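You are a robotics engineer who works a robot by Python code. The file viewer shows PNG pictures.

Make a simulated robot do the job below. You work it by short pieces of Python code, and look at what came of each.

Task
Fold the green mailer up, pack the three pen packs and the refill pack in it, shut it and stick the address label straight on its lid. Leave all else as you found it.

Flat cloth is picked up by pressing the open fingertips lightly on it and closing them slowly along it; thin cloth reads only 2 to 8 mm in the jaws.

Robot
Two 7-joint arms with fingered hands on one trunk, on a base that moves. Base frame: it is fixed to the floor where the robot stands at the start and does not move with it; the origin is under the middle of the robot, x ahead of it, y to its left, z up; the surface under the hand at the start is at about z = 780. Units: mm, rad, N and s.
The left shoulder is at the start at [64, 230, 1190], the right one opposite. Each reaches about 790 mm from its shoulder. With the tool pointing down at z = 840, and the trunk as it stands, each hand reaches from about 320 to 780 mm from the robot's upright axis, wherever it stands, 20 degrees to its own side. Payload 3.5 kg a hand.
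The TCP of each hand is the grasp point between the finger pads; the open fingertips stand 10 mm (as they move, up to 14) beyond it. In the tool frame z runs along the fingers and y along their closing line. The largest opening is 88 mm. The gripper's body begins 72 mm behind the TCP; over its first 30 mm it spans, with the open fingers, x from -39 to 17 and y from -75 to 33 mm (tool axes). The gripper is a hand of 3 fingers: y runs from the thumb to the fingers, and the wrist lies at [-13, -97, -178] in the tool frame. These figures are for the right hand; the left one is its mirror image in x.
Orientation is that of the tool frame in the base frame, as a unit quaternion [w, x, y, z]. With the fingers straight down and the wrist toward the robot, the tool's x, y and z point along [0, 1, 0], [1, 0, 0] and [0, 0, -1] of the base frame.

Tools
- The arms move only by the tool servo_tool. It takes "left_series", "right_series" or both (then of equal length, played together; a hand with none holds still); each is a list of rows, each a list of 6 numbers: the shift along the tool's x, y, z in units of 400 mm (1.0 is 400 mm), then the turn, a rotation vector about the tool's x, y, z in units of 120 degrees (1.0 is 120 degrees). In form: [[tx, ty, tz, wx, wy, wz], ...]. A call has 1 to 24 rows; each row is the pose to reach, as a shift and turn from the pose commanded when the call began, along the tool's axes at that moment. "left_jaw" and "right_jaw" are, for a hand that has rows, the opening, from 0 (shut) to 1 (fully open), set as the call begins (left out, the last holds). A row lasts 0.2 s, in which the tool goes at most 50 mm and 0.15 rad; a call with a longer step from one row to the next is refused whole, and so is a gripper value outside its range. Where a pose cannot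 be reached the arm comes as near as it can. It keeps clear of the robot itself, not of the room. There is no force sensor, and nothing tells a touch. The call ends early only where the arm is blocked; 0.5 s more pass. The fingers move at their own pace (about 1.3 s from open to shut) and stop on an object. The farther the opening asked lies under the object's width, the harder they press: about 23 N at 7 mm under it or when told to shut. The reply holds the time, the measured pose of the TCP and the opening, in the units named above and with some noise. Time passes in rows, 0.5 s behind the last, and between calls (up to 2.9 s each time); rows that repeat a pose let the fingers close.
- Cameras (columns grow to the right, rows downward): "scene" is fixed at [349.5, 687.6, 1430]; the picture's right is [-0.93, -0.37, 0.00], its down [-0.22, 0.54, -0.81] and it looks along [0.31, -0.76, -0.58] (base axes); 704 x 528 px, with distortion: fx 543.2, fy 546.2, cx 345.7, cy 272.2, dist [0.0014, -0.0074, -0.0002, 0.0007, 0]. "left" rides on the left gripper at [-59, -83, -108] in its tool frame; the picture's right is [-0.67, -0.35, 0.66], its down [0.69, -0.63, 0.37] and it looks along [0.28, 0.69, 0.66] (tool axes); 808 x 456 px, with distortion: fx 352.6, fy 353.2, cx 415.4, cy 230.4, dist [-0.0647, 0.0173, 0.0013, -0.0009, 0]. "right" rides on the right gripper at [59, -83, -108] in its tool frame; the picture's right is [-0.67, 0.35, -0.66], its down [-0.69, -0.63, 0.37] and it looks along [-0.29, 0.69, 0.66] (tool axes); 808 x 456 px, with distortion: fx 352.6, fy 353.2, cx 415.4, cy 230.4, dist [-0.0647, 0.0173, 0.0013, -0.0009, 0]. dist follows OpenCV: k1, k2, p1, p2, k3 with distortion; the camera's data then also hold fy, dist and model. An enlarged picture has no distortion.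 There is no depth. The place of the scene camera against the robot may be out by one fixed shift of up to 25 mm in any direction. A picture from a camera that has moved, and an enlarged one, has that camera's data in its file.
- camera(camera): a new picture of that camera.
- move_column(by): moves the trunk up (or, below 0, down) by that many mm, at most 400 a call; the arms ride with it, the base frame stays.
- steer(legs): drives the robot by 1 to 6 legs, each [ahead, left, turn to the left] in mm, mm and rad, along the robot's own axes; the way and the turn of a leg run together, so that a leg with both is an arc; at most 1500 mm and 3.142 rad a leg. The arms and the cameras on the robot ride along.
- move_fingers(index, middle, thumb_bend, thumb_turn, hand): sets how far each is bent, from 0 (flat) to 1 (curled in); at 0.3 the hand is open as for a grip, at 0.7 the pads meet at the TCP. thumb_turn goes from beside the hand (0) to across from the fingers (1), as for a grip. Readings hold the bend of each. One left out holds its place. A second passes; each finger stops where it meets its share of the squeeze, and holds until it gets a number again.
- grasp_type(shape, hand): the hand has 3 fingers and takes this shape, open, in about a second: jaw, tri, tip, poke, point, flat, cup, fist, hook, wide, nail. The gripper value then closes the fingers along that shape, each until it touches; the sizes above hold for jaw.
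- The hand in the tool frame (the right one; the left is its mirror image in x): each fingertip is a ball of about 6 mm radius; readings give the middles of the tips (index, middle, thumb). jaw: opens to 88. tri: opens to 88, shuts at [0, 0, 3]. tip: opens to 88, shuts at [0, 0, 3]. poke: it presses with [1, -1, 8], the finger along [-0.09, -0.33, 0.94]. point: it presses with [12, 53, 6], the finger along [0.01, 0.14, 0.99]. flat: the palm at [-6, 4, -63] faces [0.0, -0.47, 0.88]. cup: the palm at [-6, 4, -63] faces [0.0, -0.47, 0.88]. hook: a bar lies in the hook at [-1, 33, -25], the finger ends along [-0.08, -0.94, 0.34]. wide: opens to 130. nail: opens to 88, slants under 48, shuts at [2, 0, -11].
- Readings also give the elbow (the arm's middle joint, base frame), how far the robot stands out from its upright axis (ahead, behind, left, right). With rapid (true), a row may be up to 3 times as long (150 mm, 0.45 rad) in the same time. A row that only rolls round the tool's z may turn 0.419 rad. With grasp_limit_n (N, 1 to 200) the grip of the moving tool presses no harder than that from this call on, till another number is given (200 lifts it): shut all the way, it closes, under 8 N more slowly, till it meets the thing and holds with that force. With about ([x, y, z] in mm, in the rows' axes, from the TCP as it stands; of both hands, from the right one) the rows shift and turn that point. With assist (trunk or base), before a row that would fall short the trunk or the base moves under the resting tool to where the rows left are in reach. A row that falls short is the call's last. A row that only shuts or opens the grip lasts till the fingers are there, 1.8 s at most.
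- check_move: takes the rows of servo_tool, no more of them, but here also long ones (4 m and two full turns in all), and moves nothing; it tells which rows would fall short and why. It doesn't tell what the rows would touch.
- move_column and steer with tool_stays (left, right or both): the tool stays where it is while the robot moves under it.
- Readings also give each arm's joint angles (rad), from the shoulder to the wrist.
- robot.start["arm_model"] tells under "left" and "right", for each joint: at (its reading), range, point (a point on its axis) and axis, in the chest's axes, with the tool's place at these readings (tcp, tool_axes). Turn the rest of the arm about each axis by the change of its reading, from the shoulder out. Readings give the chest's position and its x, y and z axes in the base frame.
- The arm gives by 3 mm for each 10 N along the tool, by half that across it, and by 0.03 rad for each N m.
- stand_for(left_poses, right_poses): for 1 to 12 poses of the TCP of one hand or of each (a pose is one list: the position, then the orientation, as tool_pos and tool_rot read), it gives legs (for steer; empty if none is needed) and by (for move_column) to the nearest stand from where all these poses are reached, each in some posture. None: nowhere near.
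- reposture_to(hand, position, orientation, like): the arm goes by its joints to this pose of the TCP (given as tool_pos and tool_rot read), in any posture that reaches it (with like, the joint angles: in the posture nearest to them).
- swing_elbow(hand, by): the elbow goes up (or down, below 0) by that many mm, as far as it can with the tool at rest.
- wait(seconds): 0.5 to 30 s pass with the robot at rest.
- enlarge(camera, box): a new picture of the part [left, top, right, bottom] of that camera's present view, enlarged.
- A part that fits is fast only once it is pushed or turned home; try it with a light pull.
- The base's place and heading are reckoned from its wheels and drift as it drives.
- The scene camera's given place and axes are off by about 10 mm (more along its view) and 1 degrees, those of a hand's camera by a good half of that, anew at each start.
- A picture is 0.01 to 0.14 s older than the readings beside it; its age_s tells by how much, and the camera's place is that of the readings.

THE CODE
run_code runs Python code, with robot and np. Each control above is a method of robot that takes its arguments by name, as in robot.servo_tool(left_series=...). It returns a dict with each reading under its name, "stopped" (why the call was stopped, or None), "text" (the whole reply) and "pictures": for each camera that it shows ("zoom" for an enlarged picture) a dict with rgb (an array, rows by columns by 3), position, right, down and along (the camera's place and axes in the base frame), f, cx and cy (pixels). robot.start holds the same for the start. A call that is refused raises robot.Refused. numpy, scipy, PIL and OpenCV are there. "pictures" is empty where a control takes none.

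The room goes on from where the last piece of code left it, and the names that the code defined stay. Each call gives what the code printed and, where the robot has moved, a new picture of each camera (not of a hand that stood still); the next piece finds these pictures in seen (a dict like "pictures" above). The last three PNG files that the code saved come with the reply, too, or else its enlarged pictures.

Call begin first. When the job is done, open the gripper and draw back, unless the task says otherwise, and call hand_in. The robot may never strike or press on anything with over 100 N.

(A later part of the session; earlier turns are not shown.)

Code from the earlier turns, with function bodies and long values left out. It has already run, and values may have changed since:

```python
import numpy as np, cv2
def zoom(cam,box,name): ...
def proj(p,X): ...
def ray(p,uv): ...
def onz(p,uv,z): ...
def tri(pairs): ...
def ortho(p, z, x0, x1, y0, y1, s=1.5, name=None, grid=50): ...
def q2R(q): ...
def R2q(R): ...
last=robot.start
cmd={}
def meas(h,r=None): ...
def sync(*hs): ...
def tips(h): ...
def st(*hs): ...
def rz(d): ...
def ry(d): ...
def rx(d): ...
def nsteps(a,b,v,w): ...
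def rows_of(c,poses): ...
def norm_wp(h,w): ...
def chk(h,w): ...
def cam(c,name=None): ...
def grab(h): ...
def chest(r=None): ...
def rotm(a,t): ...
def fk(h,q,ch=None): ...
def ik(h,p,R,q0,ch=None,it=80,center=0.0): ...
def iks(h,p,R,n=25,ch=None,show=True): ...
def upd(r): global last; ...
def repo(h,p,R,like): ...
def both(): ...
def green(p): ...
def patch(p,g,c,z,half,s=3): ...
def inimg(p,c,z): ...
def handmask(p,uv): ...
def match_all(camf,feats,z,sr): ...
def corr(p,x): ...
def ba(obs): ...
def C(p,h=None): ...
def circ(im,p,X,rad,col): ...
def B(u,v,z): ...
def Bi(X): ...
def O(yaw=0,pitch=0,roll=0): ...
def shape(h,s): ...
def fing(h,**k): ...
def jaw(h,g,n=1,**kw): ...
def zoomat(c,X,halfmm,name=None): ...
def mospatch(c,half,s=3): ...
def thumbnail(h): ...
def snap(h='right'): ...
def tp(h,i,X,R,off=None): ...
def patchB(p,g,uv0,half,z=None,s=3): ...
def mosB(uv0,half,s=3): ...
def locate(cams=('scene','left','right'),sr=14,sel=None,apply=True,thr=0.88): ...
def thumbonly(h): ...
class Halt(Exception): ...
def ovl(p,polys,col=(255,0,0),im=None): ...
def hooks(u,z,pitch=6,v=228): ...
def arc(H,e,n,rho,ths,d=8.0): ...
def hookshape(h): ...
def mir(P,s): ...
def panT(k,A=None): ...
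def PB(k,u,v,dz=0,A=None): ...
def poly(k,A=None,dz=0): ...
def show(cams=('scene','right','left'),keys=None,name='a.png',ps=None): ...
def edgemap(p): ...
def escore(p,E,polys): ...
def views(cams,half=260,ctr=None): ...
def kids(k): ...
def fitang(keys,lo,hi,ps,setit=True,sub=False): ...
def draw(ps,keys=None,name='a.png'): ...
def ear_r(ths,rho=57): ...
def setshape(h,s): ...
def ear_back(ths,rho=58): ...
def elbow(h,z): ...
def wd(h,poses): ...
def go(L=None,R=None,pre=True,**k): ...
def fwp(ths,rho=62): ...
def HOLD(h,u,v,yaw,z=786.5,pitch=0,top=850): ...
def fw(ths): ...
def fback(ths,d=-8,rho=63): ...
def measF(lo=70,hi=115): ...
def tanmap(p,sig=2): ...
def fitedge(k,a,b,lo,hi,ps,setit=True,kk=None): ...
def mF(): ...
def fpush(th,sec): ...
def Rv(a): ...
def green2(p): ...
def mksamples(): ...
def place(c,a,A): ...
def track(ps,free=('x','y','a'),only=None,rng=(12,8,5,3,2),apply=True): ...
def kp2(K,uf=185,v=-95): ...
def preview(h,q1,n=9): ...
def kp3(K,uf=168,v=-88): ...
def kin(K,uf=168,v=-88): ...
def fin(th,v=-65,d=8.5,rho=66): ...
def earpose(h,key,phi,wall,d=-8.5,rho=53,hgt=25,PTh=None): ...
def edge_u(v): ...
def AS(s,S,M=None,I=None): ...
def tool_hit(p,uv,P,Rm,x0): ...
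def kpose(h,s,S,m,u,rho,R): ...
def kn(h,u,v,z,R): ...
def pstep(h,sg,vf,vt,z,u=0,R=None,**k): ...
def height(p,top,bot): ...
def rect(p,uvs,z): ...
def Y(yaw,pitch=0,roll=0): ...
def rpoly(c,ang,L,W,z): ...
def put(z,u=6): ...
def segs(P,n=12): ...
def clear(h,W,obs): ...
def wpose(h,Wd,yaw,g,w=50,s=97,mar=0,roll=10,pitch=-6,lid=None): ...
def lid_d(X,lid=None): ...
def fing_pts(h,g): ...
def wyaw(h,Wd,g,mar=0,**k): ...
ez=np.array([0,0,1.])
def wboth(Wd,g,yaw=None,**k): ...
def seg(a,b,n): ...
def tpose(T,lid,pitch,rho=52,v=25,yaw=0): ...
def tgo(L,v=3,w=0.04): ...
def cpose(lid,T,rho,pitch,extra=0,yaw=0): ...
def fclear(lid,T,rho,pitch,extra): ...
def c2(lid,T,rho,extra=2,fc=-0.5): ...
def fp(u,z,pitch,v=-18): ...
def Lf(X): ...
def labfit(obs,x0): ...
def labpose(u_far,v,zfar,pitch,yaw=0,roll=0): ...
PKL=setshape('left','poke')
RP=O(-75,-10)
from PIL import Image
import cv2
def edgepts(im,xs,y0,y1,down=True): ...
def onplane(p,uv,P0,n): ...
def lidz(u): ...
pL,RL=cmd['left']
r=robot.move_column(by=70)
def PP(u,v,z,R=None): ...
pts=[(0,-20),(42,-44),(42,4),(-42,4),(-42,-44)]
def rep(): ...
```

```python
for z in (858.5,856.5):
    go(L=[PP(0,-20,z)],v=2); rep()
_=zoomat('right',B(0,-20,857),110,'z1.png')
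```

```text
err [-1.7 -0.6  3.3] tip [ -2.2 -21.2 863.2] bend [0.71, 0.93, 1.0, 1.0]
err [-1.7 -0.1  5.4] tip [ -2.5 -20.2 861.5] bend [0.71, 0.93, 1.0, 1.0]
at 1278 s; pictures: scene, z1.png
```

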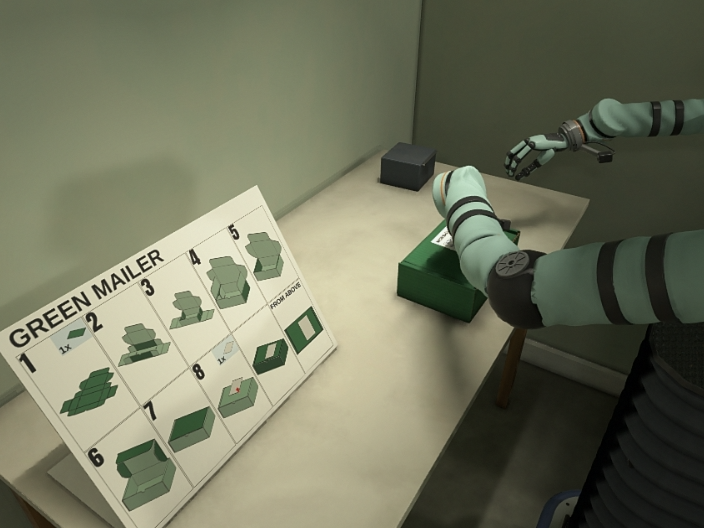

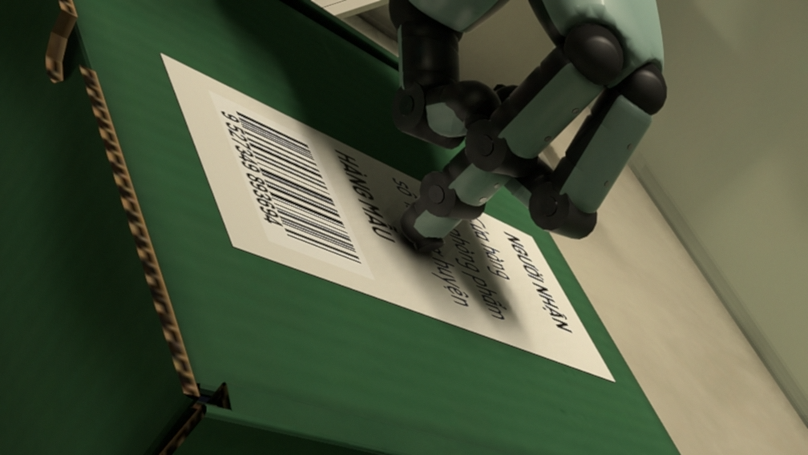

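```python
r=robot.wait(seconds=1.5); upd(r); rep()
go(L=[PP(0,-20,872)],v=6)
for u,v in [(43,-44),(43,4),(0,4),(-42,4),(-42,-44),(0,-44)]:
    zc=lidz(u)+6.0
    go(L=[PP(u+1.5,v,874)],v=20)
    go(L=[PP(u+1.5,v,zc+1)],v=5)
    go(L=[PP(u+1.5,v,zc-5)],v=3,hold=4); print(u,v,end=' '); rep()
    go(L=[PP(u+1.5,v,874)],v=6)
_=zoomat('right',B(0,-20,857),110,'z1.png')
```

```text
err [-1.5 -0.5  5.5] tip [ -1.6 -21.  863.3] bend [0.71, 0.93, 1.0, 1.0]
43 -44 err [-0.2  0.9  5. ] tip [ 43.  -41.9 864.2] bend [0.71, 0.93, 1.0, 1.0]
43 4 err [ 1.1 -1.4  3.8] tip [ 45.6   3.9 862.7] bend [0.71, 0.93, 1.0, 1.0]
0 4 err [-0.7 -1.   3.7] tip [  1.3   3.2 861.9] bend [0.71, 0.93, 1.0, 1.0]
-42 4 err [-1.6  0.8  2.3] tip [-43.8   6.7 859.5] bend [0.71, 0.93, 1.0, 1.0]
-42 -44 err [-0.6  0.3  2.1] tip [-41.7 -42.6 859.4] bend [0.71, 0.93, 1.0, 1.0]
0 -44 err [-0.8 -0.1  4.4] tip [ -0.4 -43.7 862.1] bend [0.71, 0.93, 1.0, 1.0]
at 1309 s; pictures: scene, left, z1.png
```

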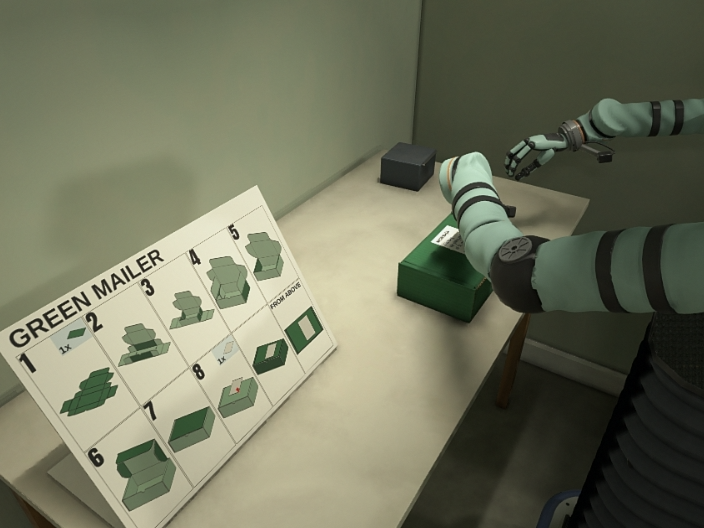

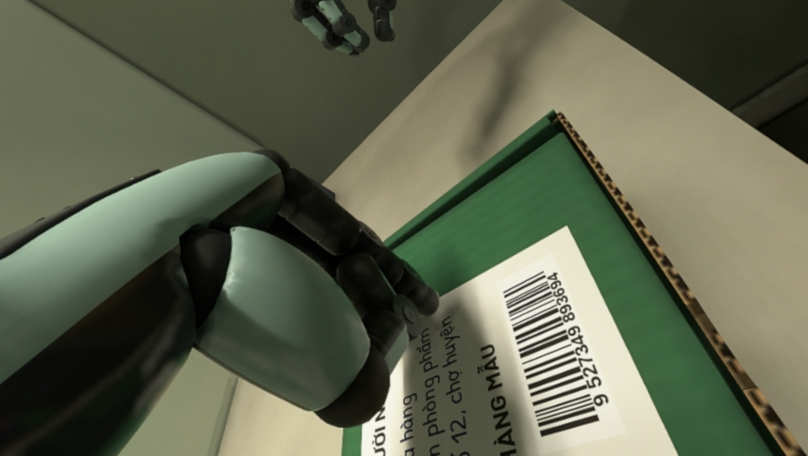

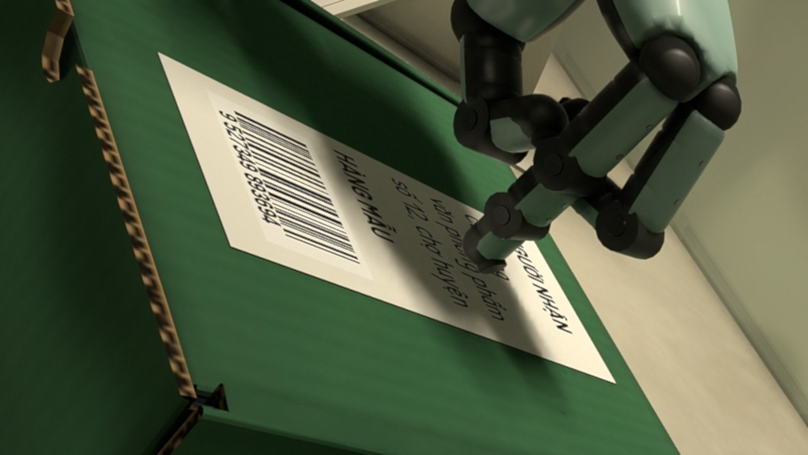

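```python
for u,v,zt in [(-42,-44,854.0),(-44,-20,854.0),(-42,4,854.0),(-20,-20,855),(22,-20,856.5),(45,-20,857.5)]:
    go(L=[PP(u+1.5,v,872)],v=20)
    go(L=[PP(u+1.5,v,zt+7)],v=5)
    go(L=[PP(u+1.5,v,zt)],v=3,hold=5); print(u,v,end=' '); rep()
    go(L=[PP(u+1.5,v,872)],v=6)
zA=zoomat('right',B(0,-20,857),110,'z1.png')
```

```text
-42 -44 err [-0.   0.2  5.1] tip [-40.8 -43.3 859.5] bend [0.71, 0.93, 1.0, 1.0]
-44 -20 err [-1.   0.7  5.4] tip [-44.9 -17.9 859.7] bend [0.71, 0.93, 1.0, 1.0]
-42 4 err [-0.4  1.   5.6] tip [-42.2   5.3 860.7] bend [0.71, 0.93, 1.0, 1.0]
-20 -20 err [-0.4  0.4  5.4] tip [-19.6 -18.7 861.3] bend [0.71, 0.93, 1.0, 1.0]
22 -20 err [-0.6 -1.4  3.5] tip [ 22.5 -20.8 861.2] bend [0.71, 0.93, 1.0, 1.0]
45 -20 err [-0.4 -1.9  5.7] tip [ 45.9 -22.2 864.5] bend [0.71, 0.93, 1.0, 1.0]
at 1336 s; pictures: scene, left, z1.png
```

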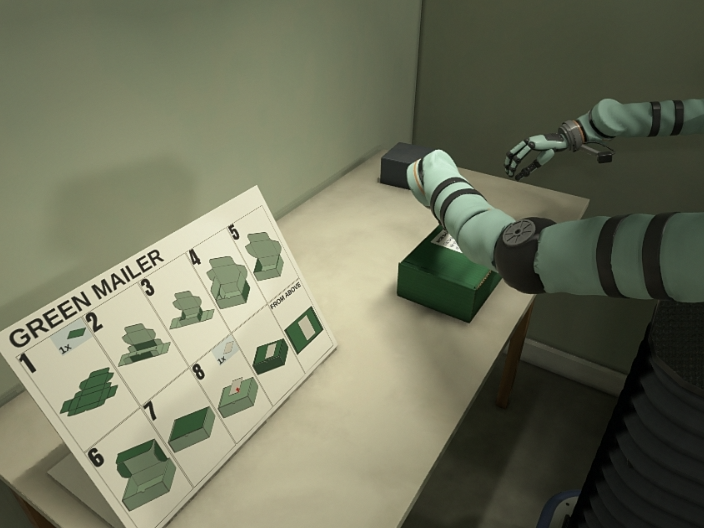

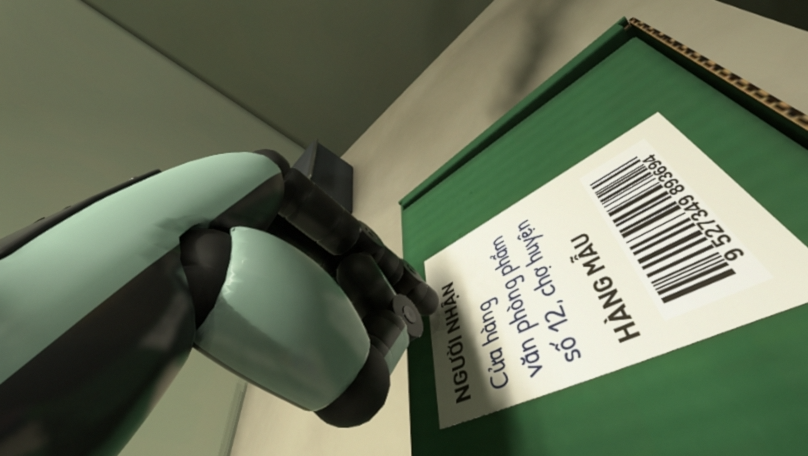

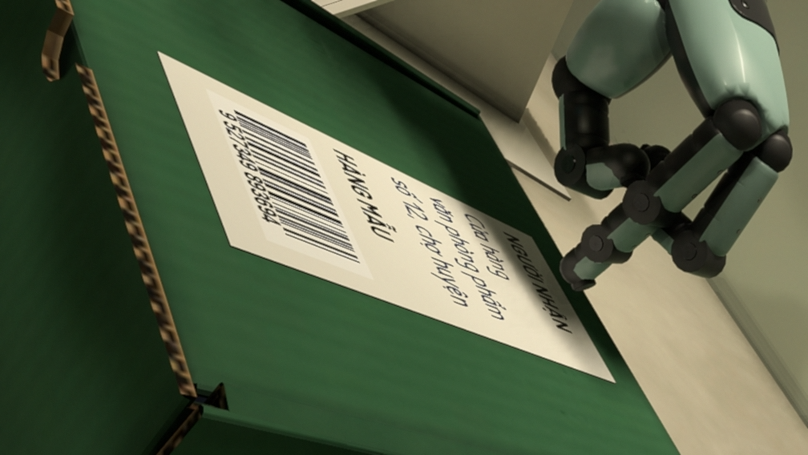

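```python
go(L=[PP(10,-20,872)],v=20)
go(L=[PP(10,-20,863)],v=4); rep()
go(L=[PP(10,-20,859.8)],v=2); rep()
go(L=[PP(2,-20,859.6)],v=2); rep()
zB=zoomat('right',B(0,-20,857),110,'z1.png')
go(L=[PP(2,-20,875)],v=5)
zC=zoomat('right',B(0,-20,857),110,'z2.png')
def shift(a,b,box):
    x0,y0,x1,y1=box
    A=cv2.cvtColor(a['rgb'],cv2.COLOR_RGB2GRAY)[y0:y1,x0:x1].astype(np.float32);Bb=cv2.cvtColor(b['rgb'],cv2.COLOR_RGB2GRAY)[y0:y1,x0:x1].astype(np.float32)
    w=cv2.createHanningWindow(A.shape[::-1],cv2.CV_32F)
    return np.round(cv2.phaseCorrelate(A,Bb,w)[0],2)
for z in (zB,zC):
    print('label',shift(zA,z,(180,80,340,280)),'box corner',shift(zA,z,(140,330,260,450)),'notch',shift(zA,z,(10,0,130,120)))
```

```text
err [ 0.4 -0.6  1.3] tip [ 10.  -21.5 864.4] bend [0.71, 0.93, 1.0, 1.0]
err [ 0.8 -0.5  2.4] tip [ 10.3 -21.4 862.3] bend [0.71, 0.93, 1.0, 1.0]
err [-0.6  0.7  1.5] tip [ -0.1 -18.9 861.4] bend [0.71, 0.93, 1.0, 1.0]
label [2.37 1.81] box corner [ 2.59 -1.  ] notch [4.27 2.24]
label [2.15 1.34] box corner [ 2.21 -1.34] notch [3.85 2.23]
at 1341 s; pictures: scene, left, z1.png, z2.png
```

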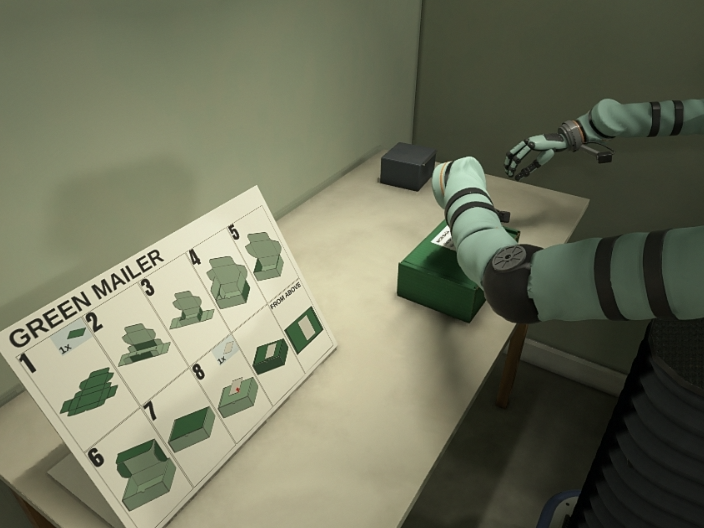

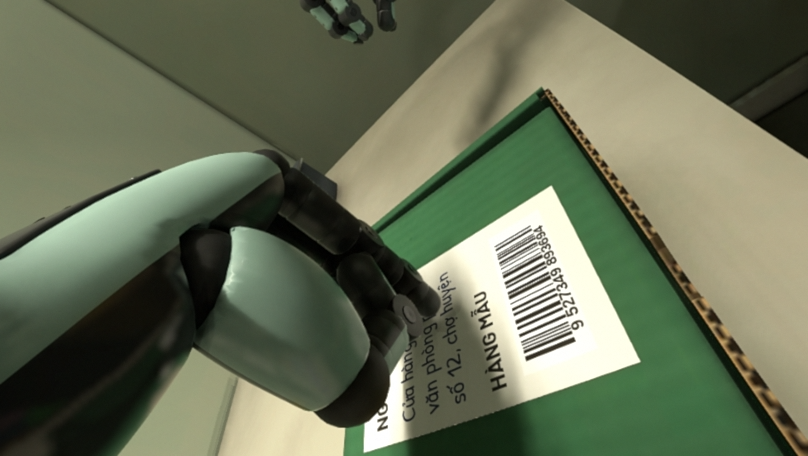

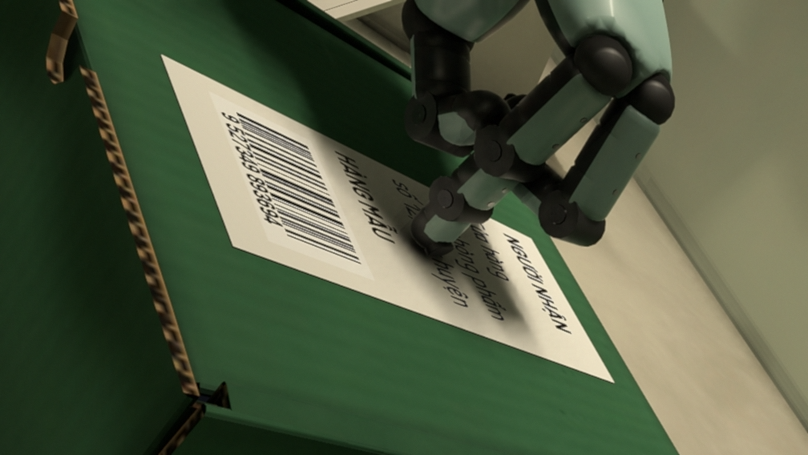

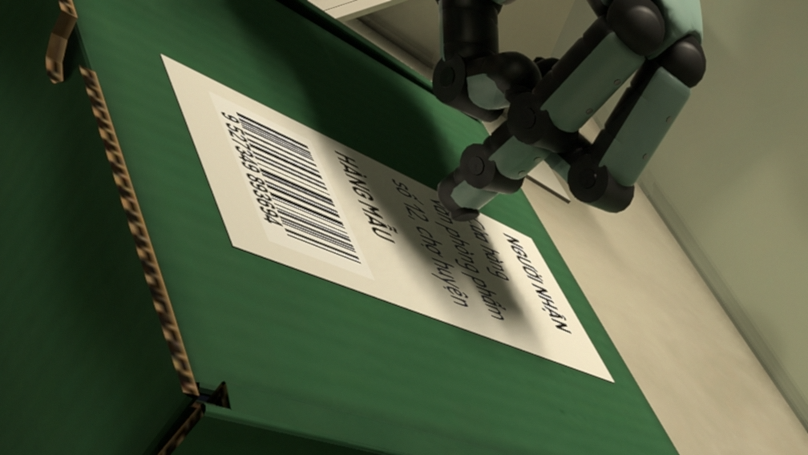

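```python
def zfix(name):
    r=robot.enlarge(camera='right',box=[20,20,360,212]); z=r['pictures']['zoom']; Image.fromarray(z['rgb']).save(name); return z
zA=zfix('z0.png')
go(L=[PP(-6,-20,864)],v=5)
go(L=[PP(-6,-20,857.5)],v=2); rep()
go(L=[PP(4,-20,857.7)],v=2); rep()
go(L=[PP(4,-20,878)],v=5)
zC=zfix('z2.png')
print(zA['rgb'].shape)
```

```text
err [0.3 1.2 4.3] tip [ -7.  -17.1 863. ] bend [0.71, 0.93, 1.0, 1.0]
err [-2.2  1.   3. ] tip [  0.6 -17.9 861.9] bend [0.71, 0.93, 1.0, 1.0]
(455, 808, 3)
at 1347 s; pictures: scene, left, z0.png, z2.png
```

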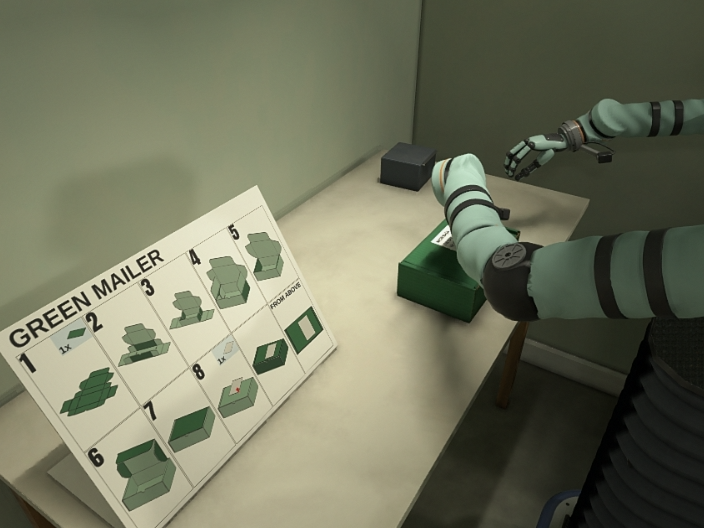

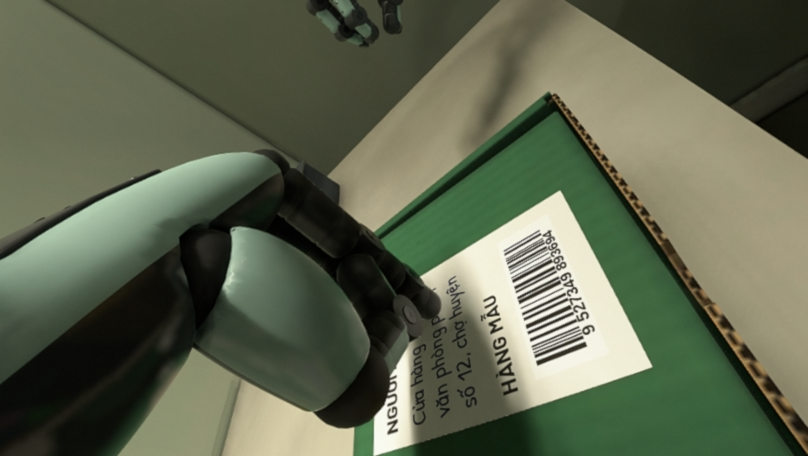

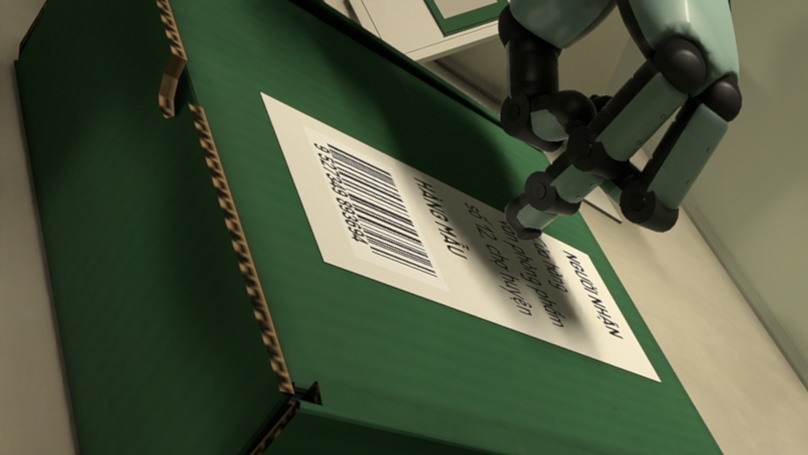

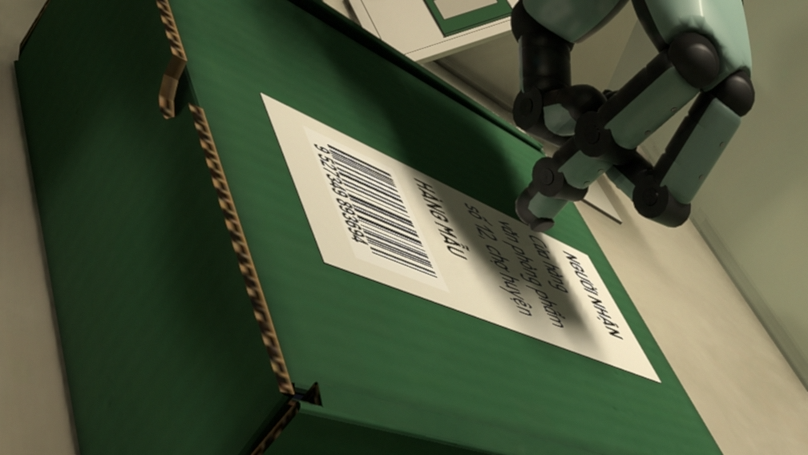

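```python
go(L=[PP(10,0,930)],v=20)
w=[PP(60,20,990)]
print(chk('left',w))
go(L=w)
pl=C(cam('left'),'left'); Image.fromarray(pl['rgb']).save('now_left.png')
r=robot.enlarge(camera='scene',box=[230,275,350,385]); Image.fromarray(r['pictures']['zoom']['rgb']).save('card.png')
```

```text
every row is in reach
left fingertips at the last pose, as now bent (base frame): [[563.0, -202.0, 992.0], [572.0, -192.0, 1033.0], [559.0, -193.0, 1028.0]]
at 1349 s; pictures: scene, left, now_left.png, card.png
```

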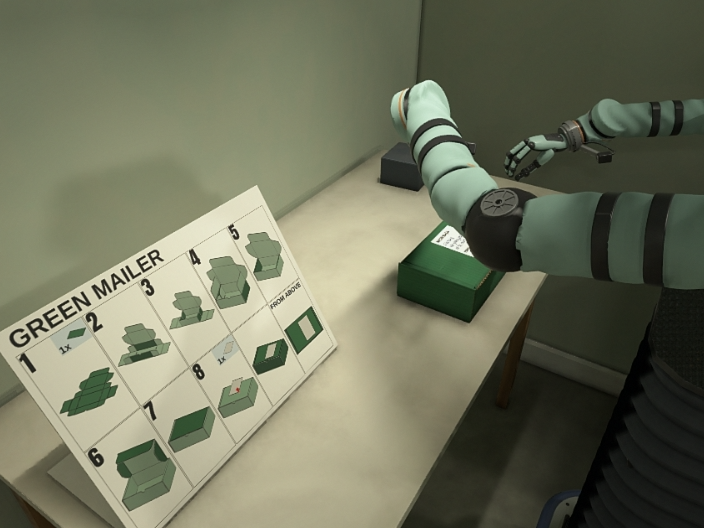

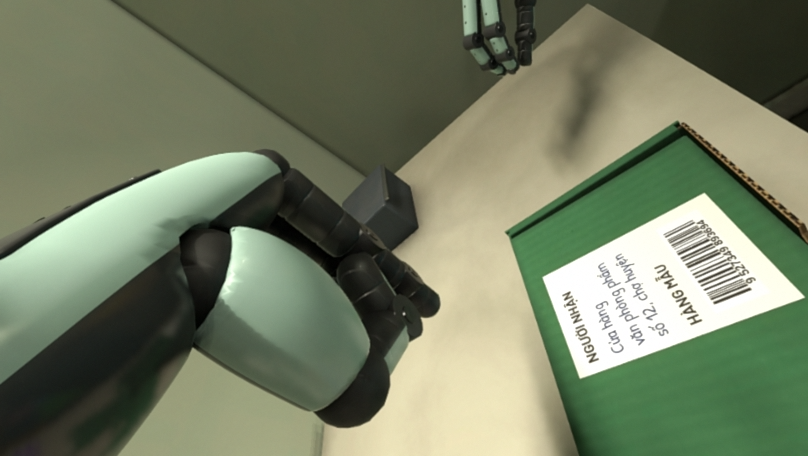

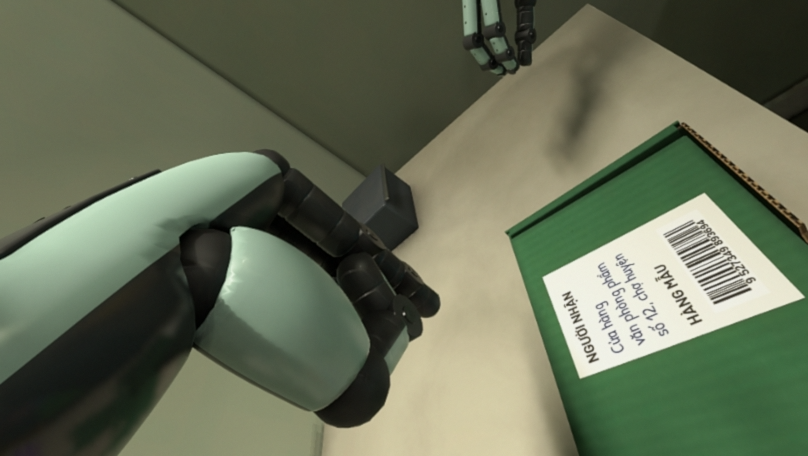

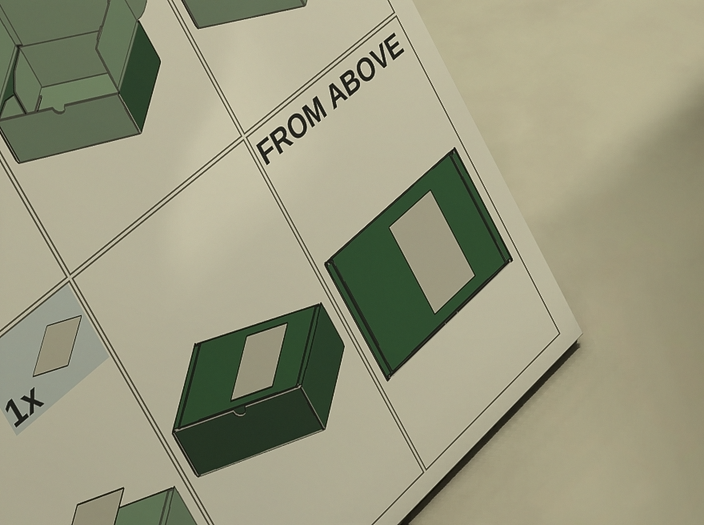

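```python
Lc=[Bi(onz(pl,q,z)) for q,z in (((543,277),857.5),((580,378),857.5),((804,297),854),((705,193),854))]
print(np.round(Lc,1), np.round(np.mean(Lc,0),1))
bb=[Bi(onz(pl,q,857.5)) for q in ((506,233),(679,122),(512,240),(580,455))]
print(np.round(bb,1))
an=lambda a,b:np.degrees(np.arctan2(*(b-a)[1::-1])).round(1)
print('label long',an(Lc[3],Lc[0]),an(Lc[2],Lc[1]),'short',an(Lc[0],Lc[1]),an(Lc[3],Lc[2]),'box side',an(bb[1],bb[0]),'back',an(bb[2],bb[3]))
wl=[(np.array([500,-20,1000.]),O(-45,-15)),(np.array([450,160,980.]),Y(-20,-20))]
wr=[(B(-60,-250,960),O(35,-30))]
print(chk('left',wl),wd('left',wl)); print(chk('right',wr),wd('right',wr))
```

```text
[[ 56.4 -57.2 857.5]
 [ 56.7  18.2 857.5]
 [-56.4  18.2 854. ]
 [-56.9 -56.8 854. ]] [ -0.  -19.4 855.7]
[[  73.4 -115.1  857.5]
 [ -75.5 -115.1  857.5]
 [  70.2 -104.4  857.5]
 [  71.4   56.1  857.5]]
label long -0.2 -0.0 short 89.8 89.6 box side 0.0 back 89.6
left hand would fall short: row 2 (row 2: joint 4 at its end (1 is at the shoulder); short by 22.0 mm and 0.07 rad; another posture of the arm reaches the last pose; with assist the robot looks for a place from which the rows are in reach)
left fingertips at the last pose, as now bent (base frame): [[450.0, 158.0, 980.0], [437.0, 173.0, 1019.0], [435.0, 161.0, 1014.0]] [340, 218]
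every row is in reach
right fingertips at the last pose, as now bent (base frame): [[408.0, -433.0, 965.0], [414.0, -447.0, 966.0], [394.0, -445.0, 956.0]] [369]
at 1349 s; pictures: scene
```

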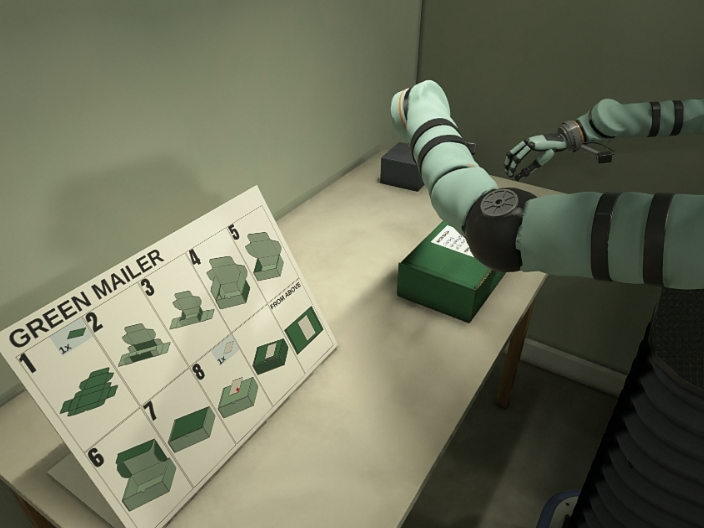

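```python
wl=[(np.array([520,-30,970.]),O(-50,-10)),(np.array([500,170,915.]),Y(-35,-10)),(np.array([470,380,900.]),Y(-10))]
print(chk('left',wl),wd('left',wl))
t=chk('left',wl)
if 'every row' in t:
    go(L=wl)
    go(R=wr)
    upd(robot.grasp_type(shape='jaw',hand='left')); upd(robot.grasp_type(shape='jaw',hand='right'))
    st()
    _=zoomat('scene',B(0,0,820),190,'s.png')
```

```text
every row is in reach
left fingertips at the last pose, as now bent (base frame): [[470.0, 379.0, 901.0], [469.0, 389.0, 943.0], [467.0, 376.0, 938.0]] [384, 322, 357]
left pos [469.4 381.  901.4] err [-0.6  1.   1.4] rerr [ 0.3 -0.  -0.1] gap 83.5 bend [0.3, 0.3, 0.33, 0.97] 
   q [0.031, 1.909, -0.578, 2.025, 0.983, -0.361, 1.082] elbow [175.3, 491.0, 1265.7]
right pos [ 395.9 -446.   959.6] err [ 1.6 -1.5 -0.4] rerr [0. 0. 0.] gap 47.7 bend [0.41, 0.42, 0.53, 1.0] 
   q [-0.124, 1.433, -0.086, 1.967, 2.227, -0.309, -0.805] elbow [-37.6, -558.1, 1137.6]
at 1357 s; pictures: scene, right, left, s.png
```

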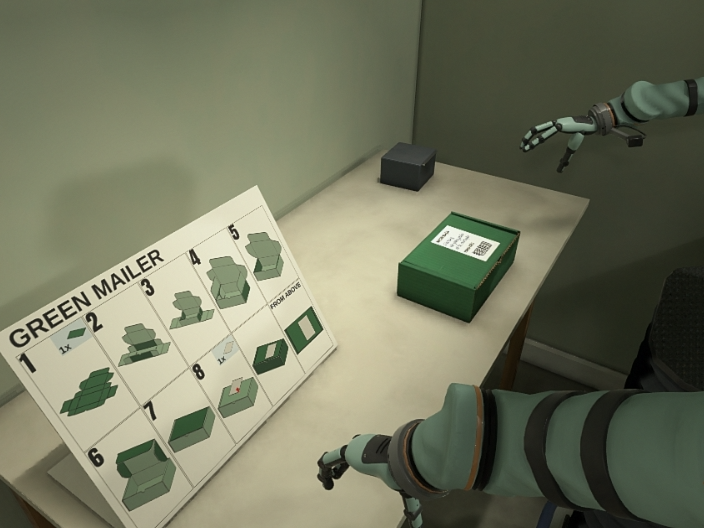

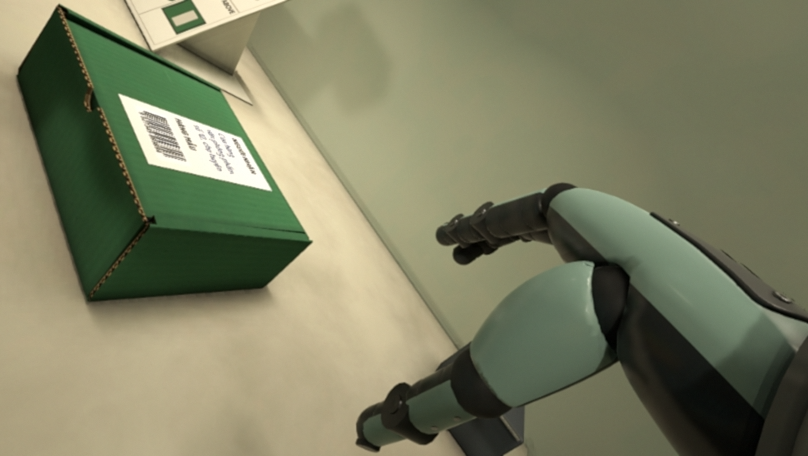

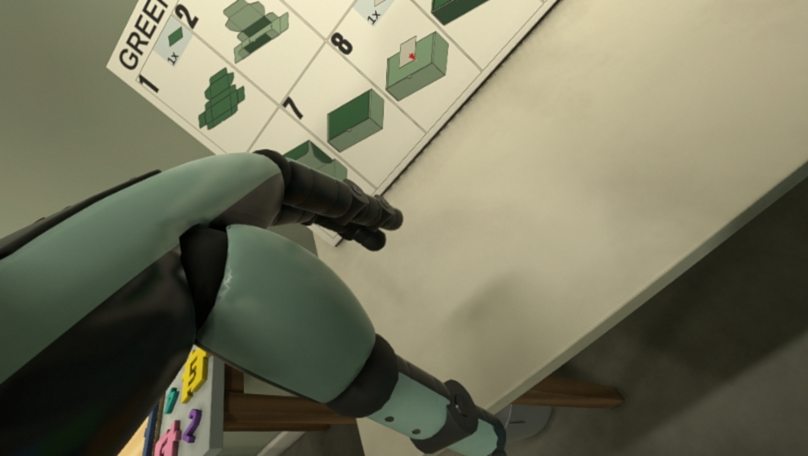

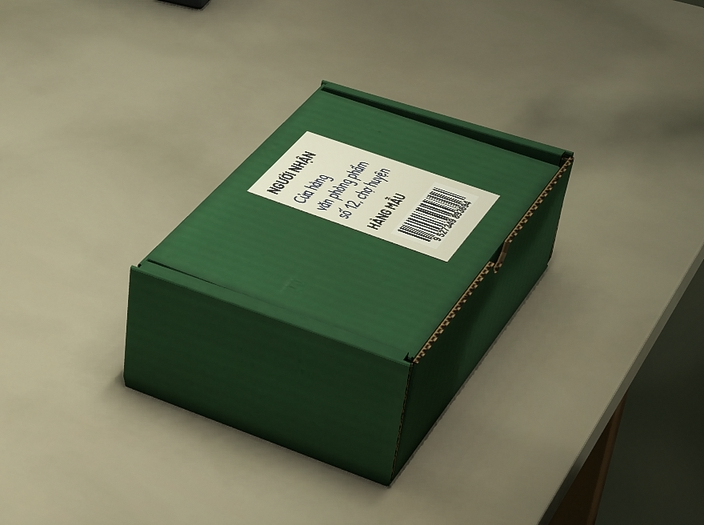

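```python
upd(robot.wait(seconds=8)); st()
a=robot.start['pictures']['scene']['rgb']; b=robot.camera(camera='scene')['pictures']['scene']['rgb']
Image.fromarray(np.hstack([a,b])).save('cmp.png')
_=zoomat('scene',B(0,0,820),190,'s.png')
for nm,bx in (('card',(20,230,300,480)),('dispenser',(370,135,445,200))):
    print(nm,shift({'rgb':a},{'rgb':b},bx))
```

```text
left pos [469.4 381.  901.4] err [-0.6  1.   1.4] rerr [ 0.3 -0.  -0.1] gap 83.5 bend [0.3, 0.3, 0.33, 0.97] 
   q [0.031, 1.909, -0.578, 2.025, 0.983, -0.361, 1.082] elbow [175.3, 491.0, 1265.7]
right pos [ 395.9 -446.   959.6] err [ 1.6 -1.5 -0.4] rerr [0. 0. 0.] gap 83.0 bend [0.3, 0.3, 0.34, 0.97] 
   q [-0.124, 1.433, -0.086, 1.967, 2.227, -0.309, -0.805] elbow [-37.6, -558.1, 1137.6]
card [0. 0.]
dispenser [ 0.55 -0.17]
at 1365 s; pictures: scene, cmp.png, s.png
```

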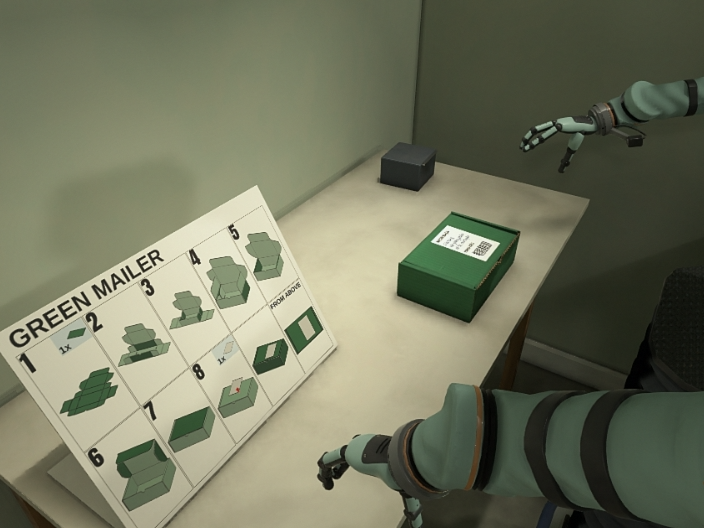

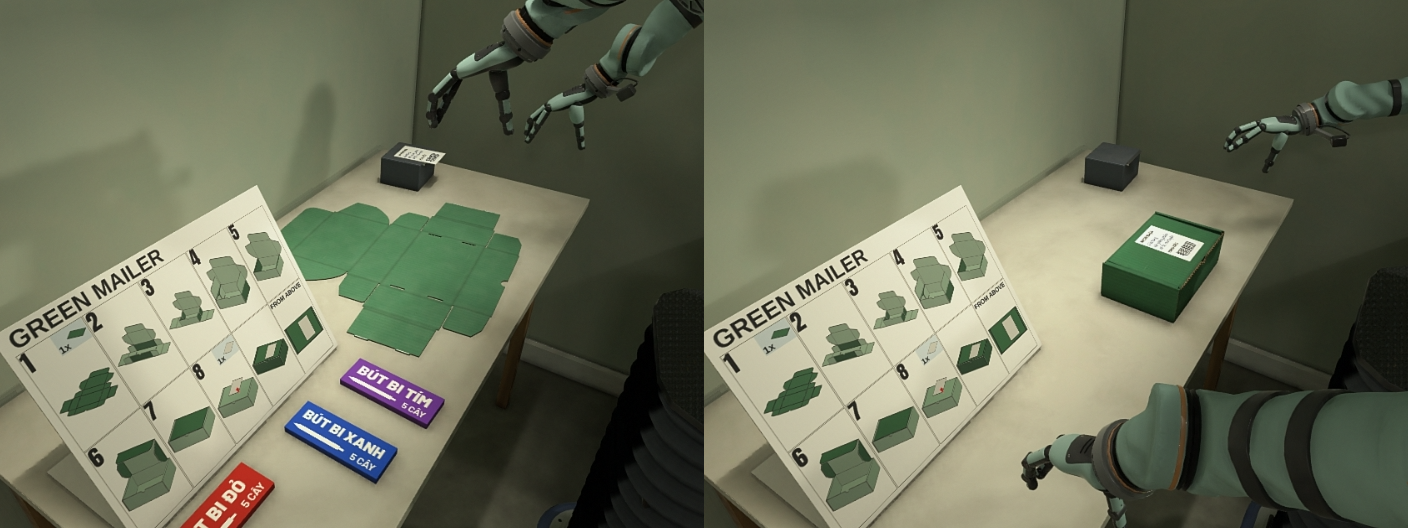

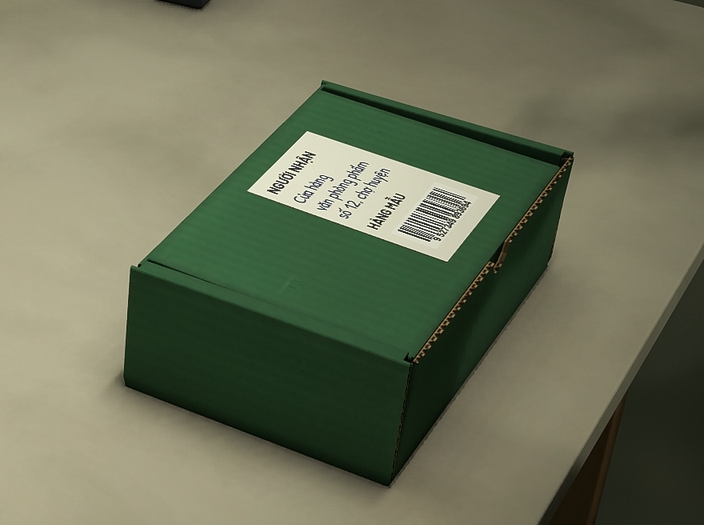

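Request:
hand_in()

```text
Handed in.
```

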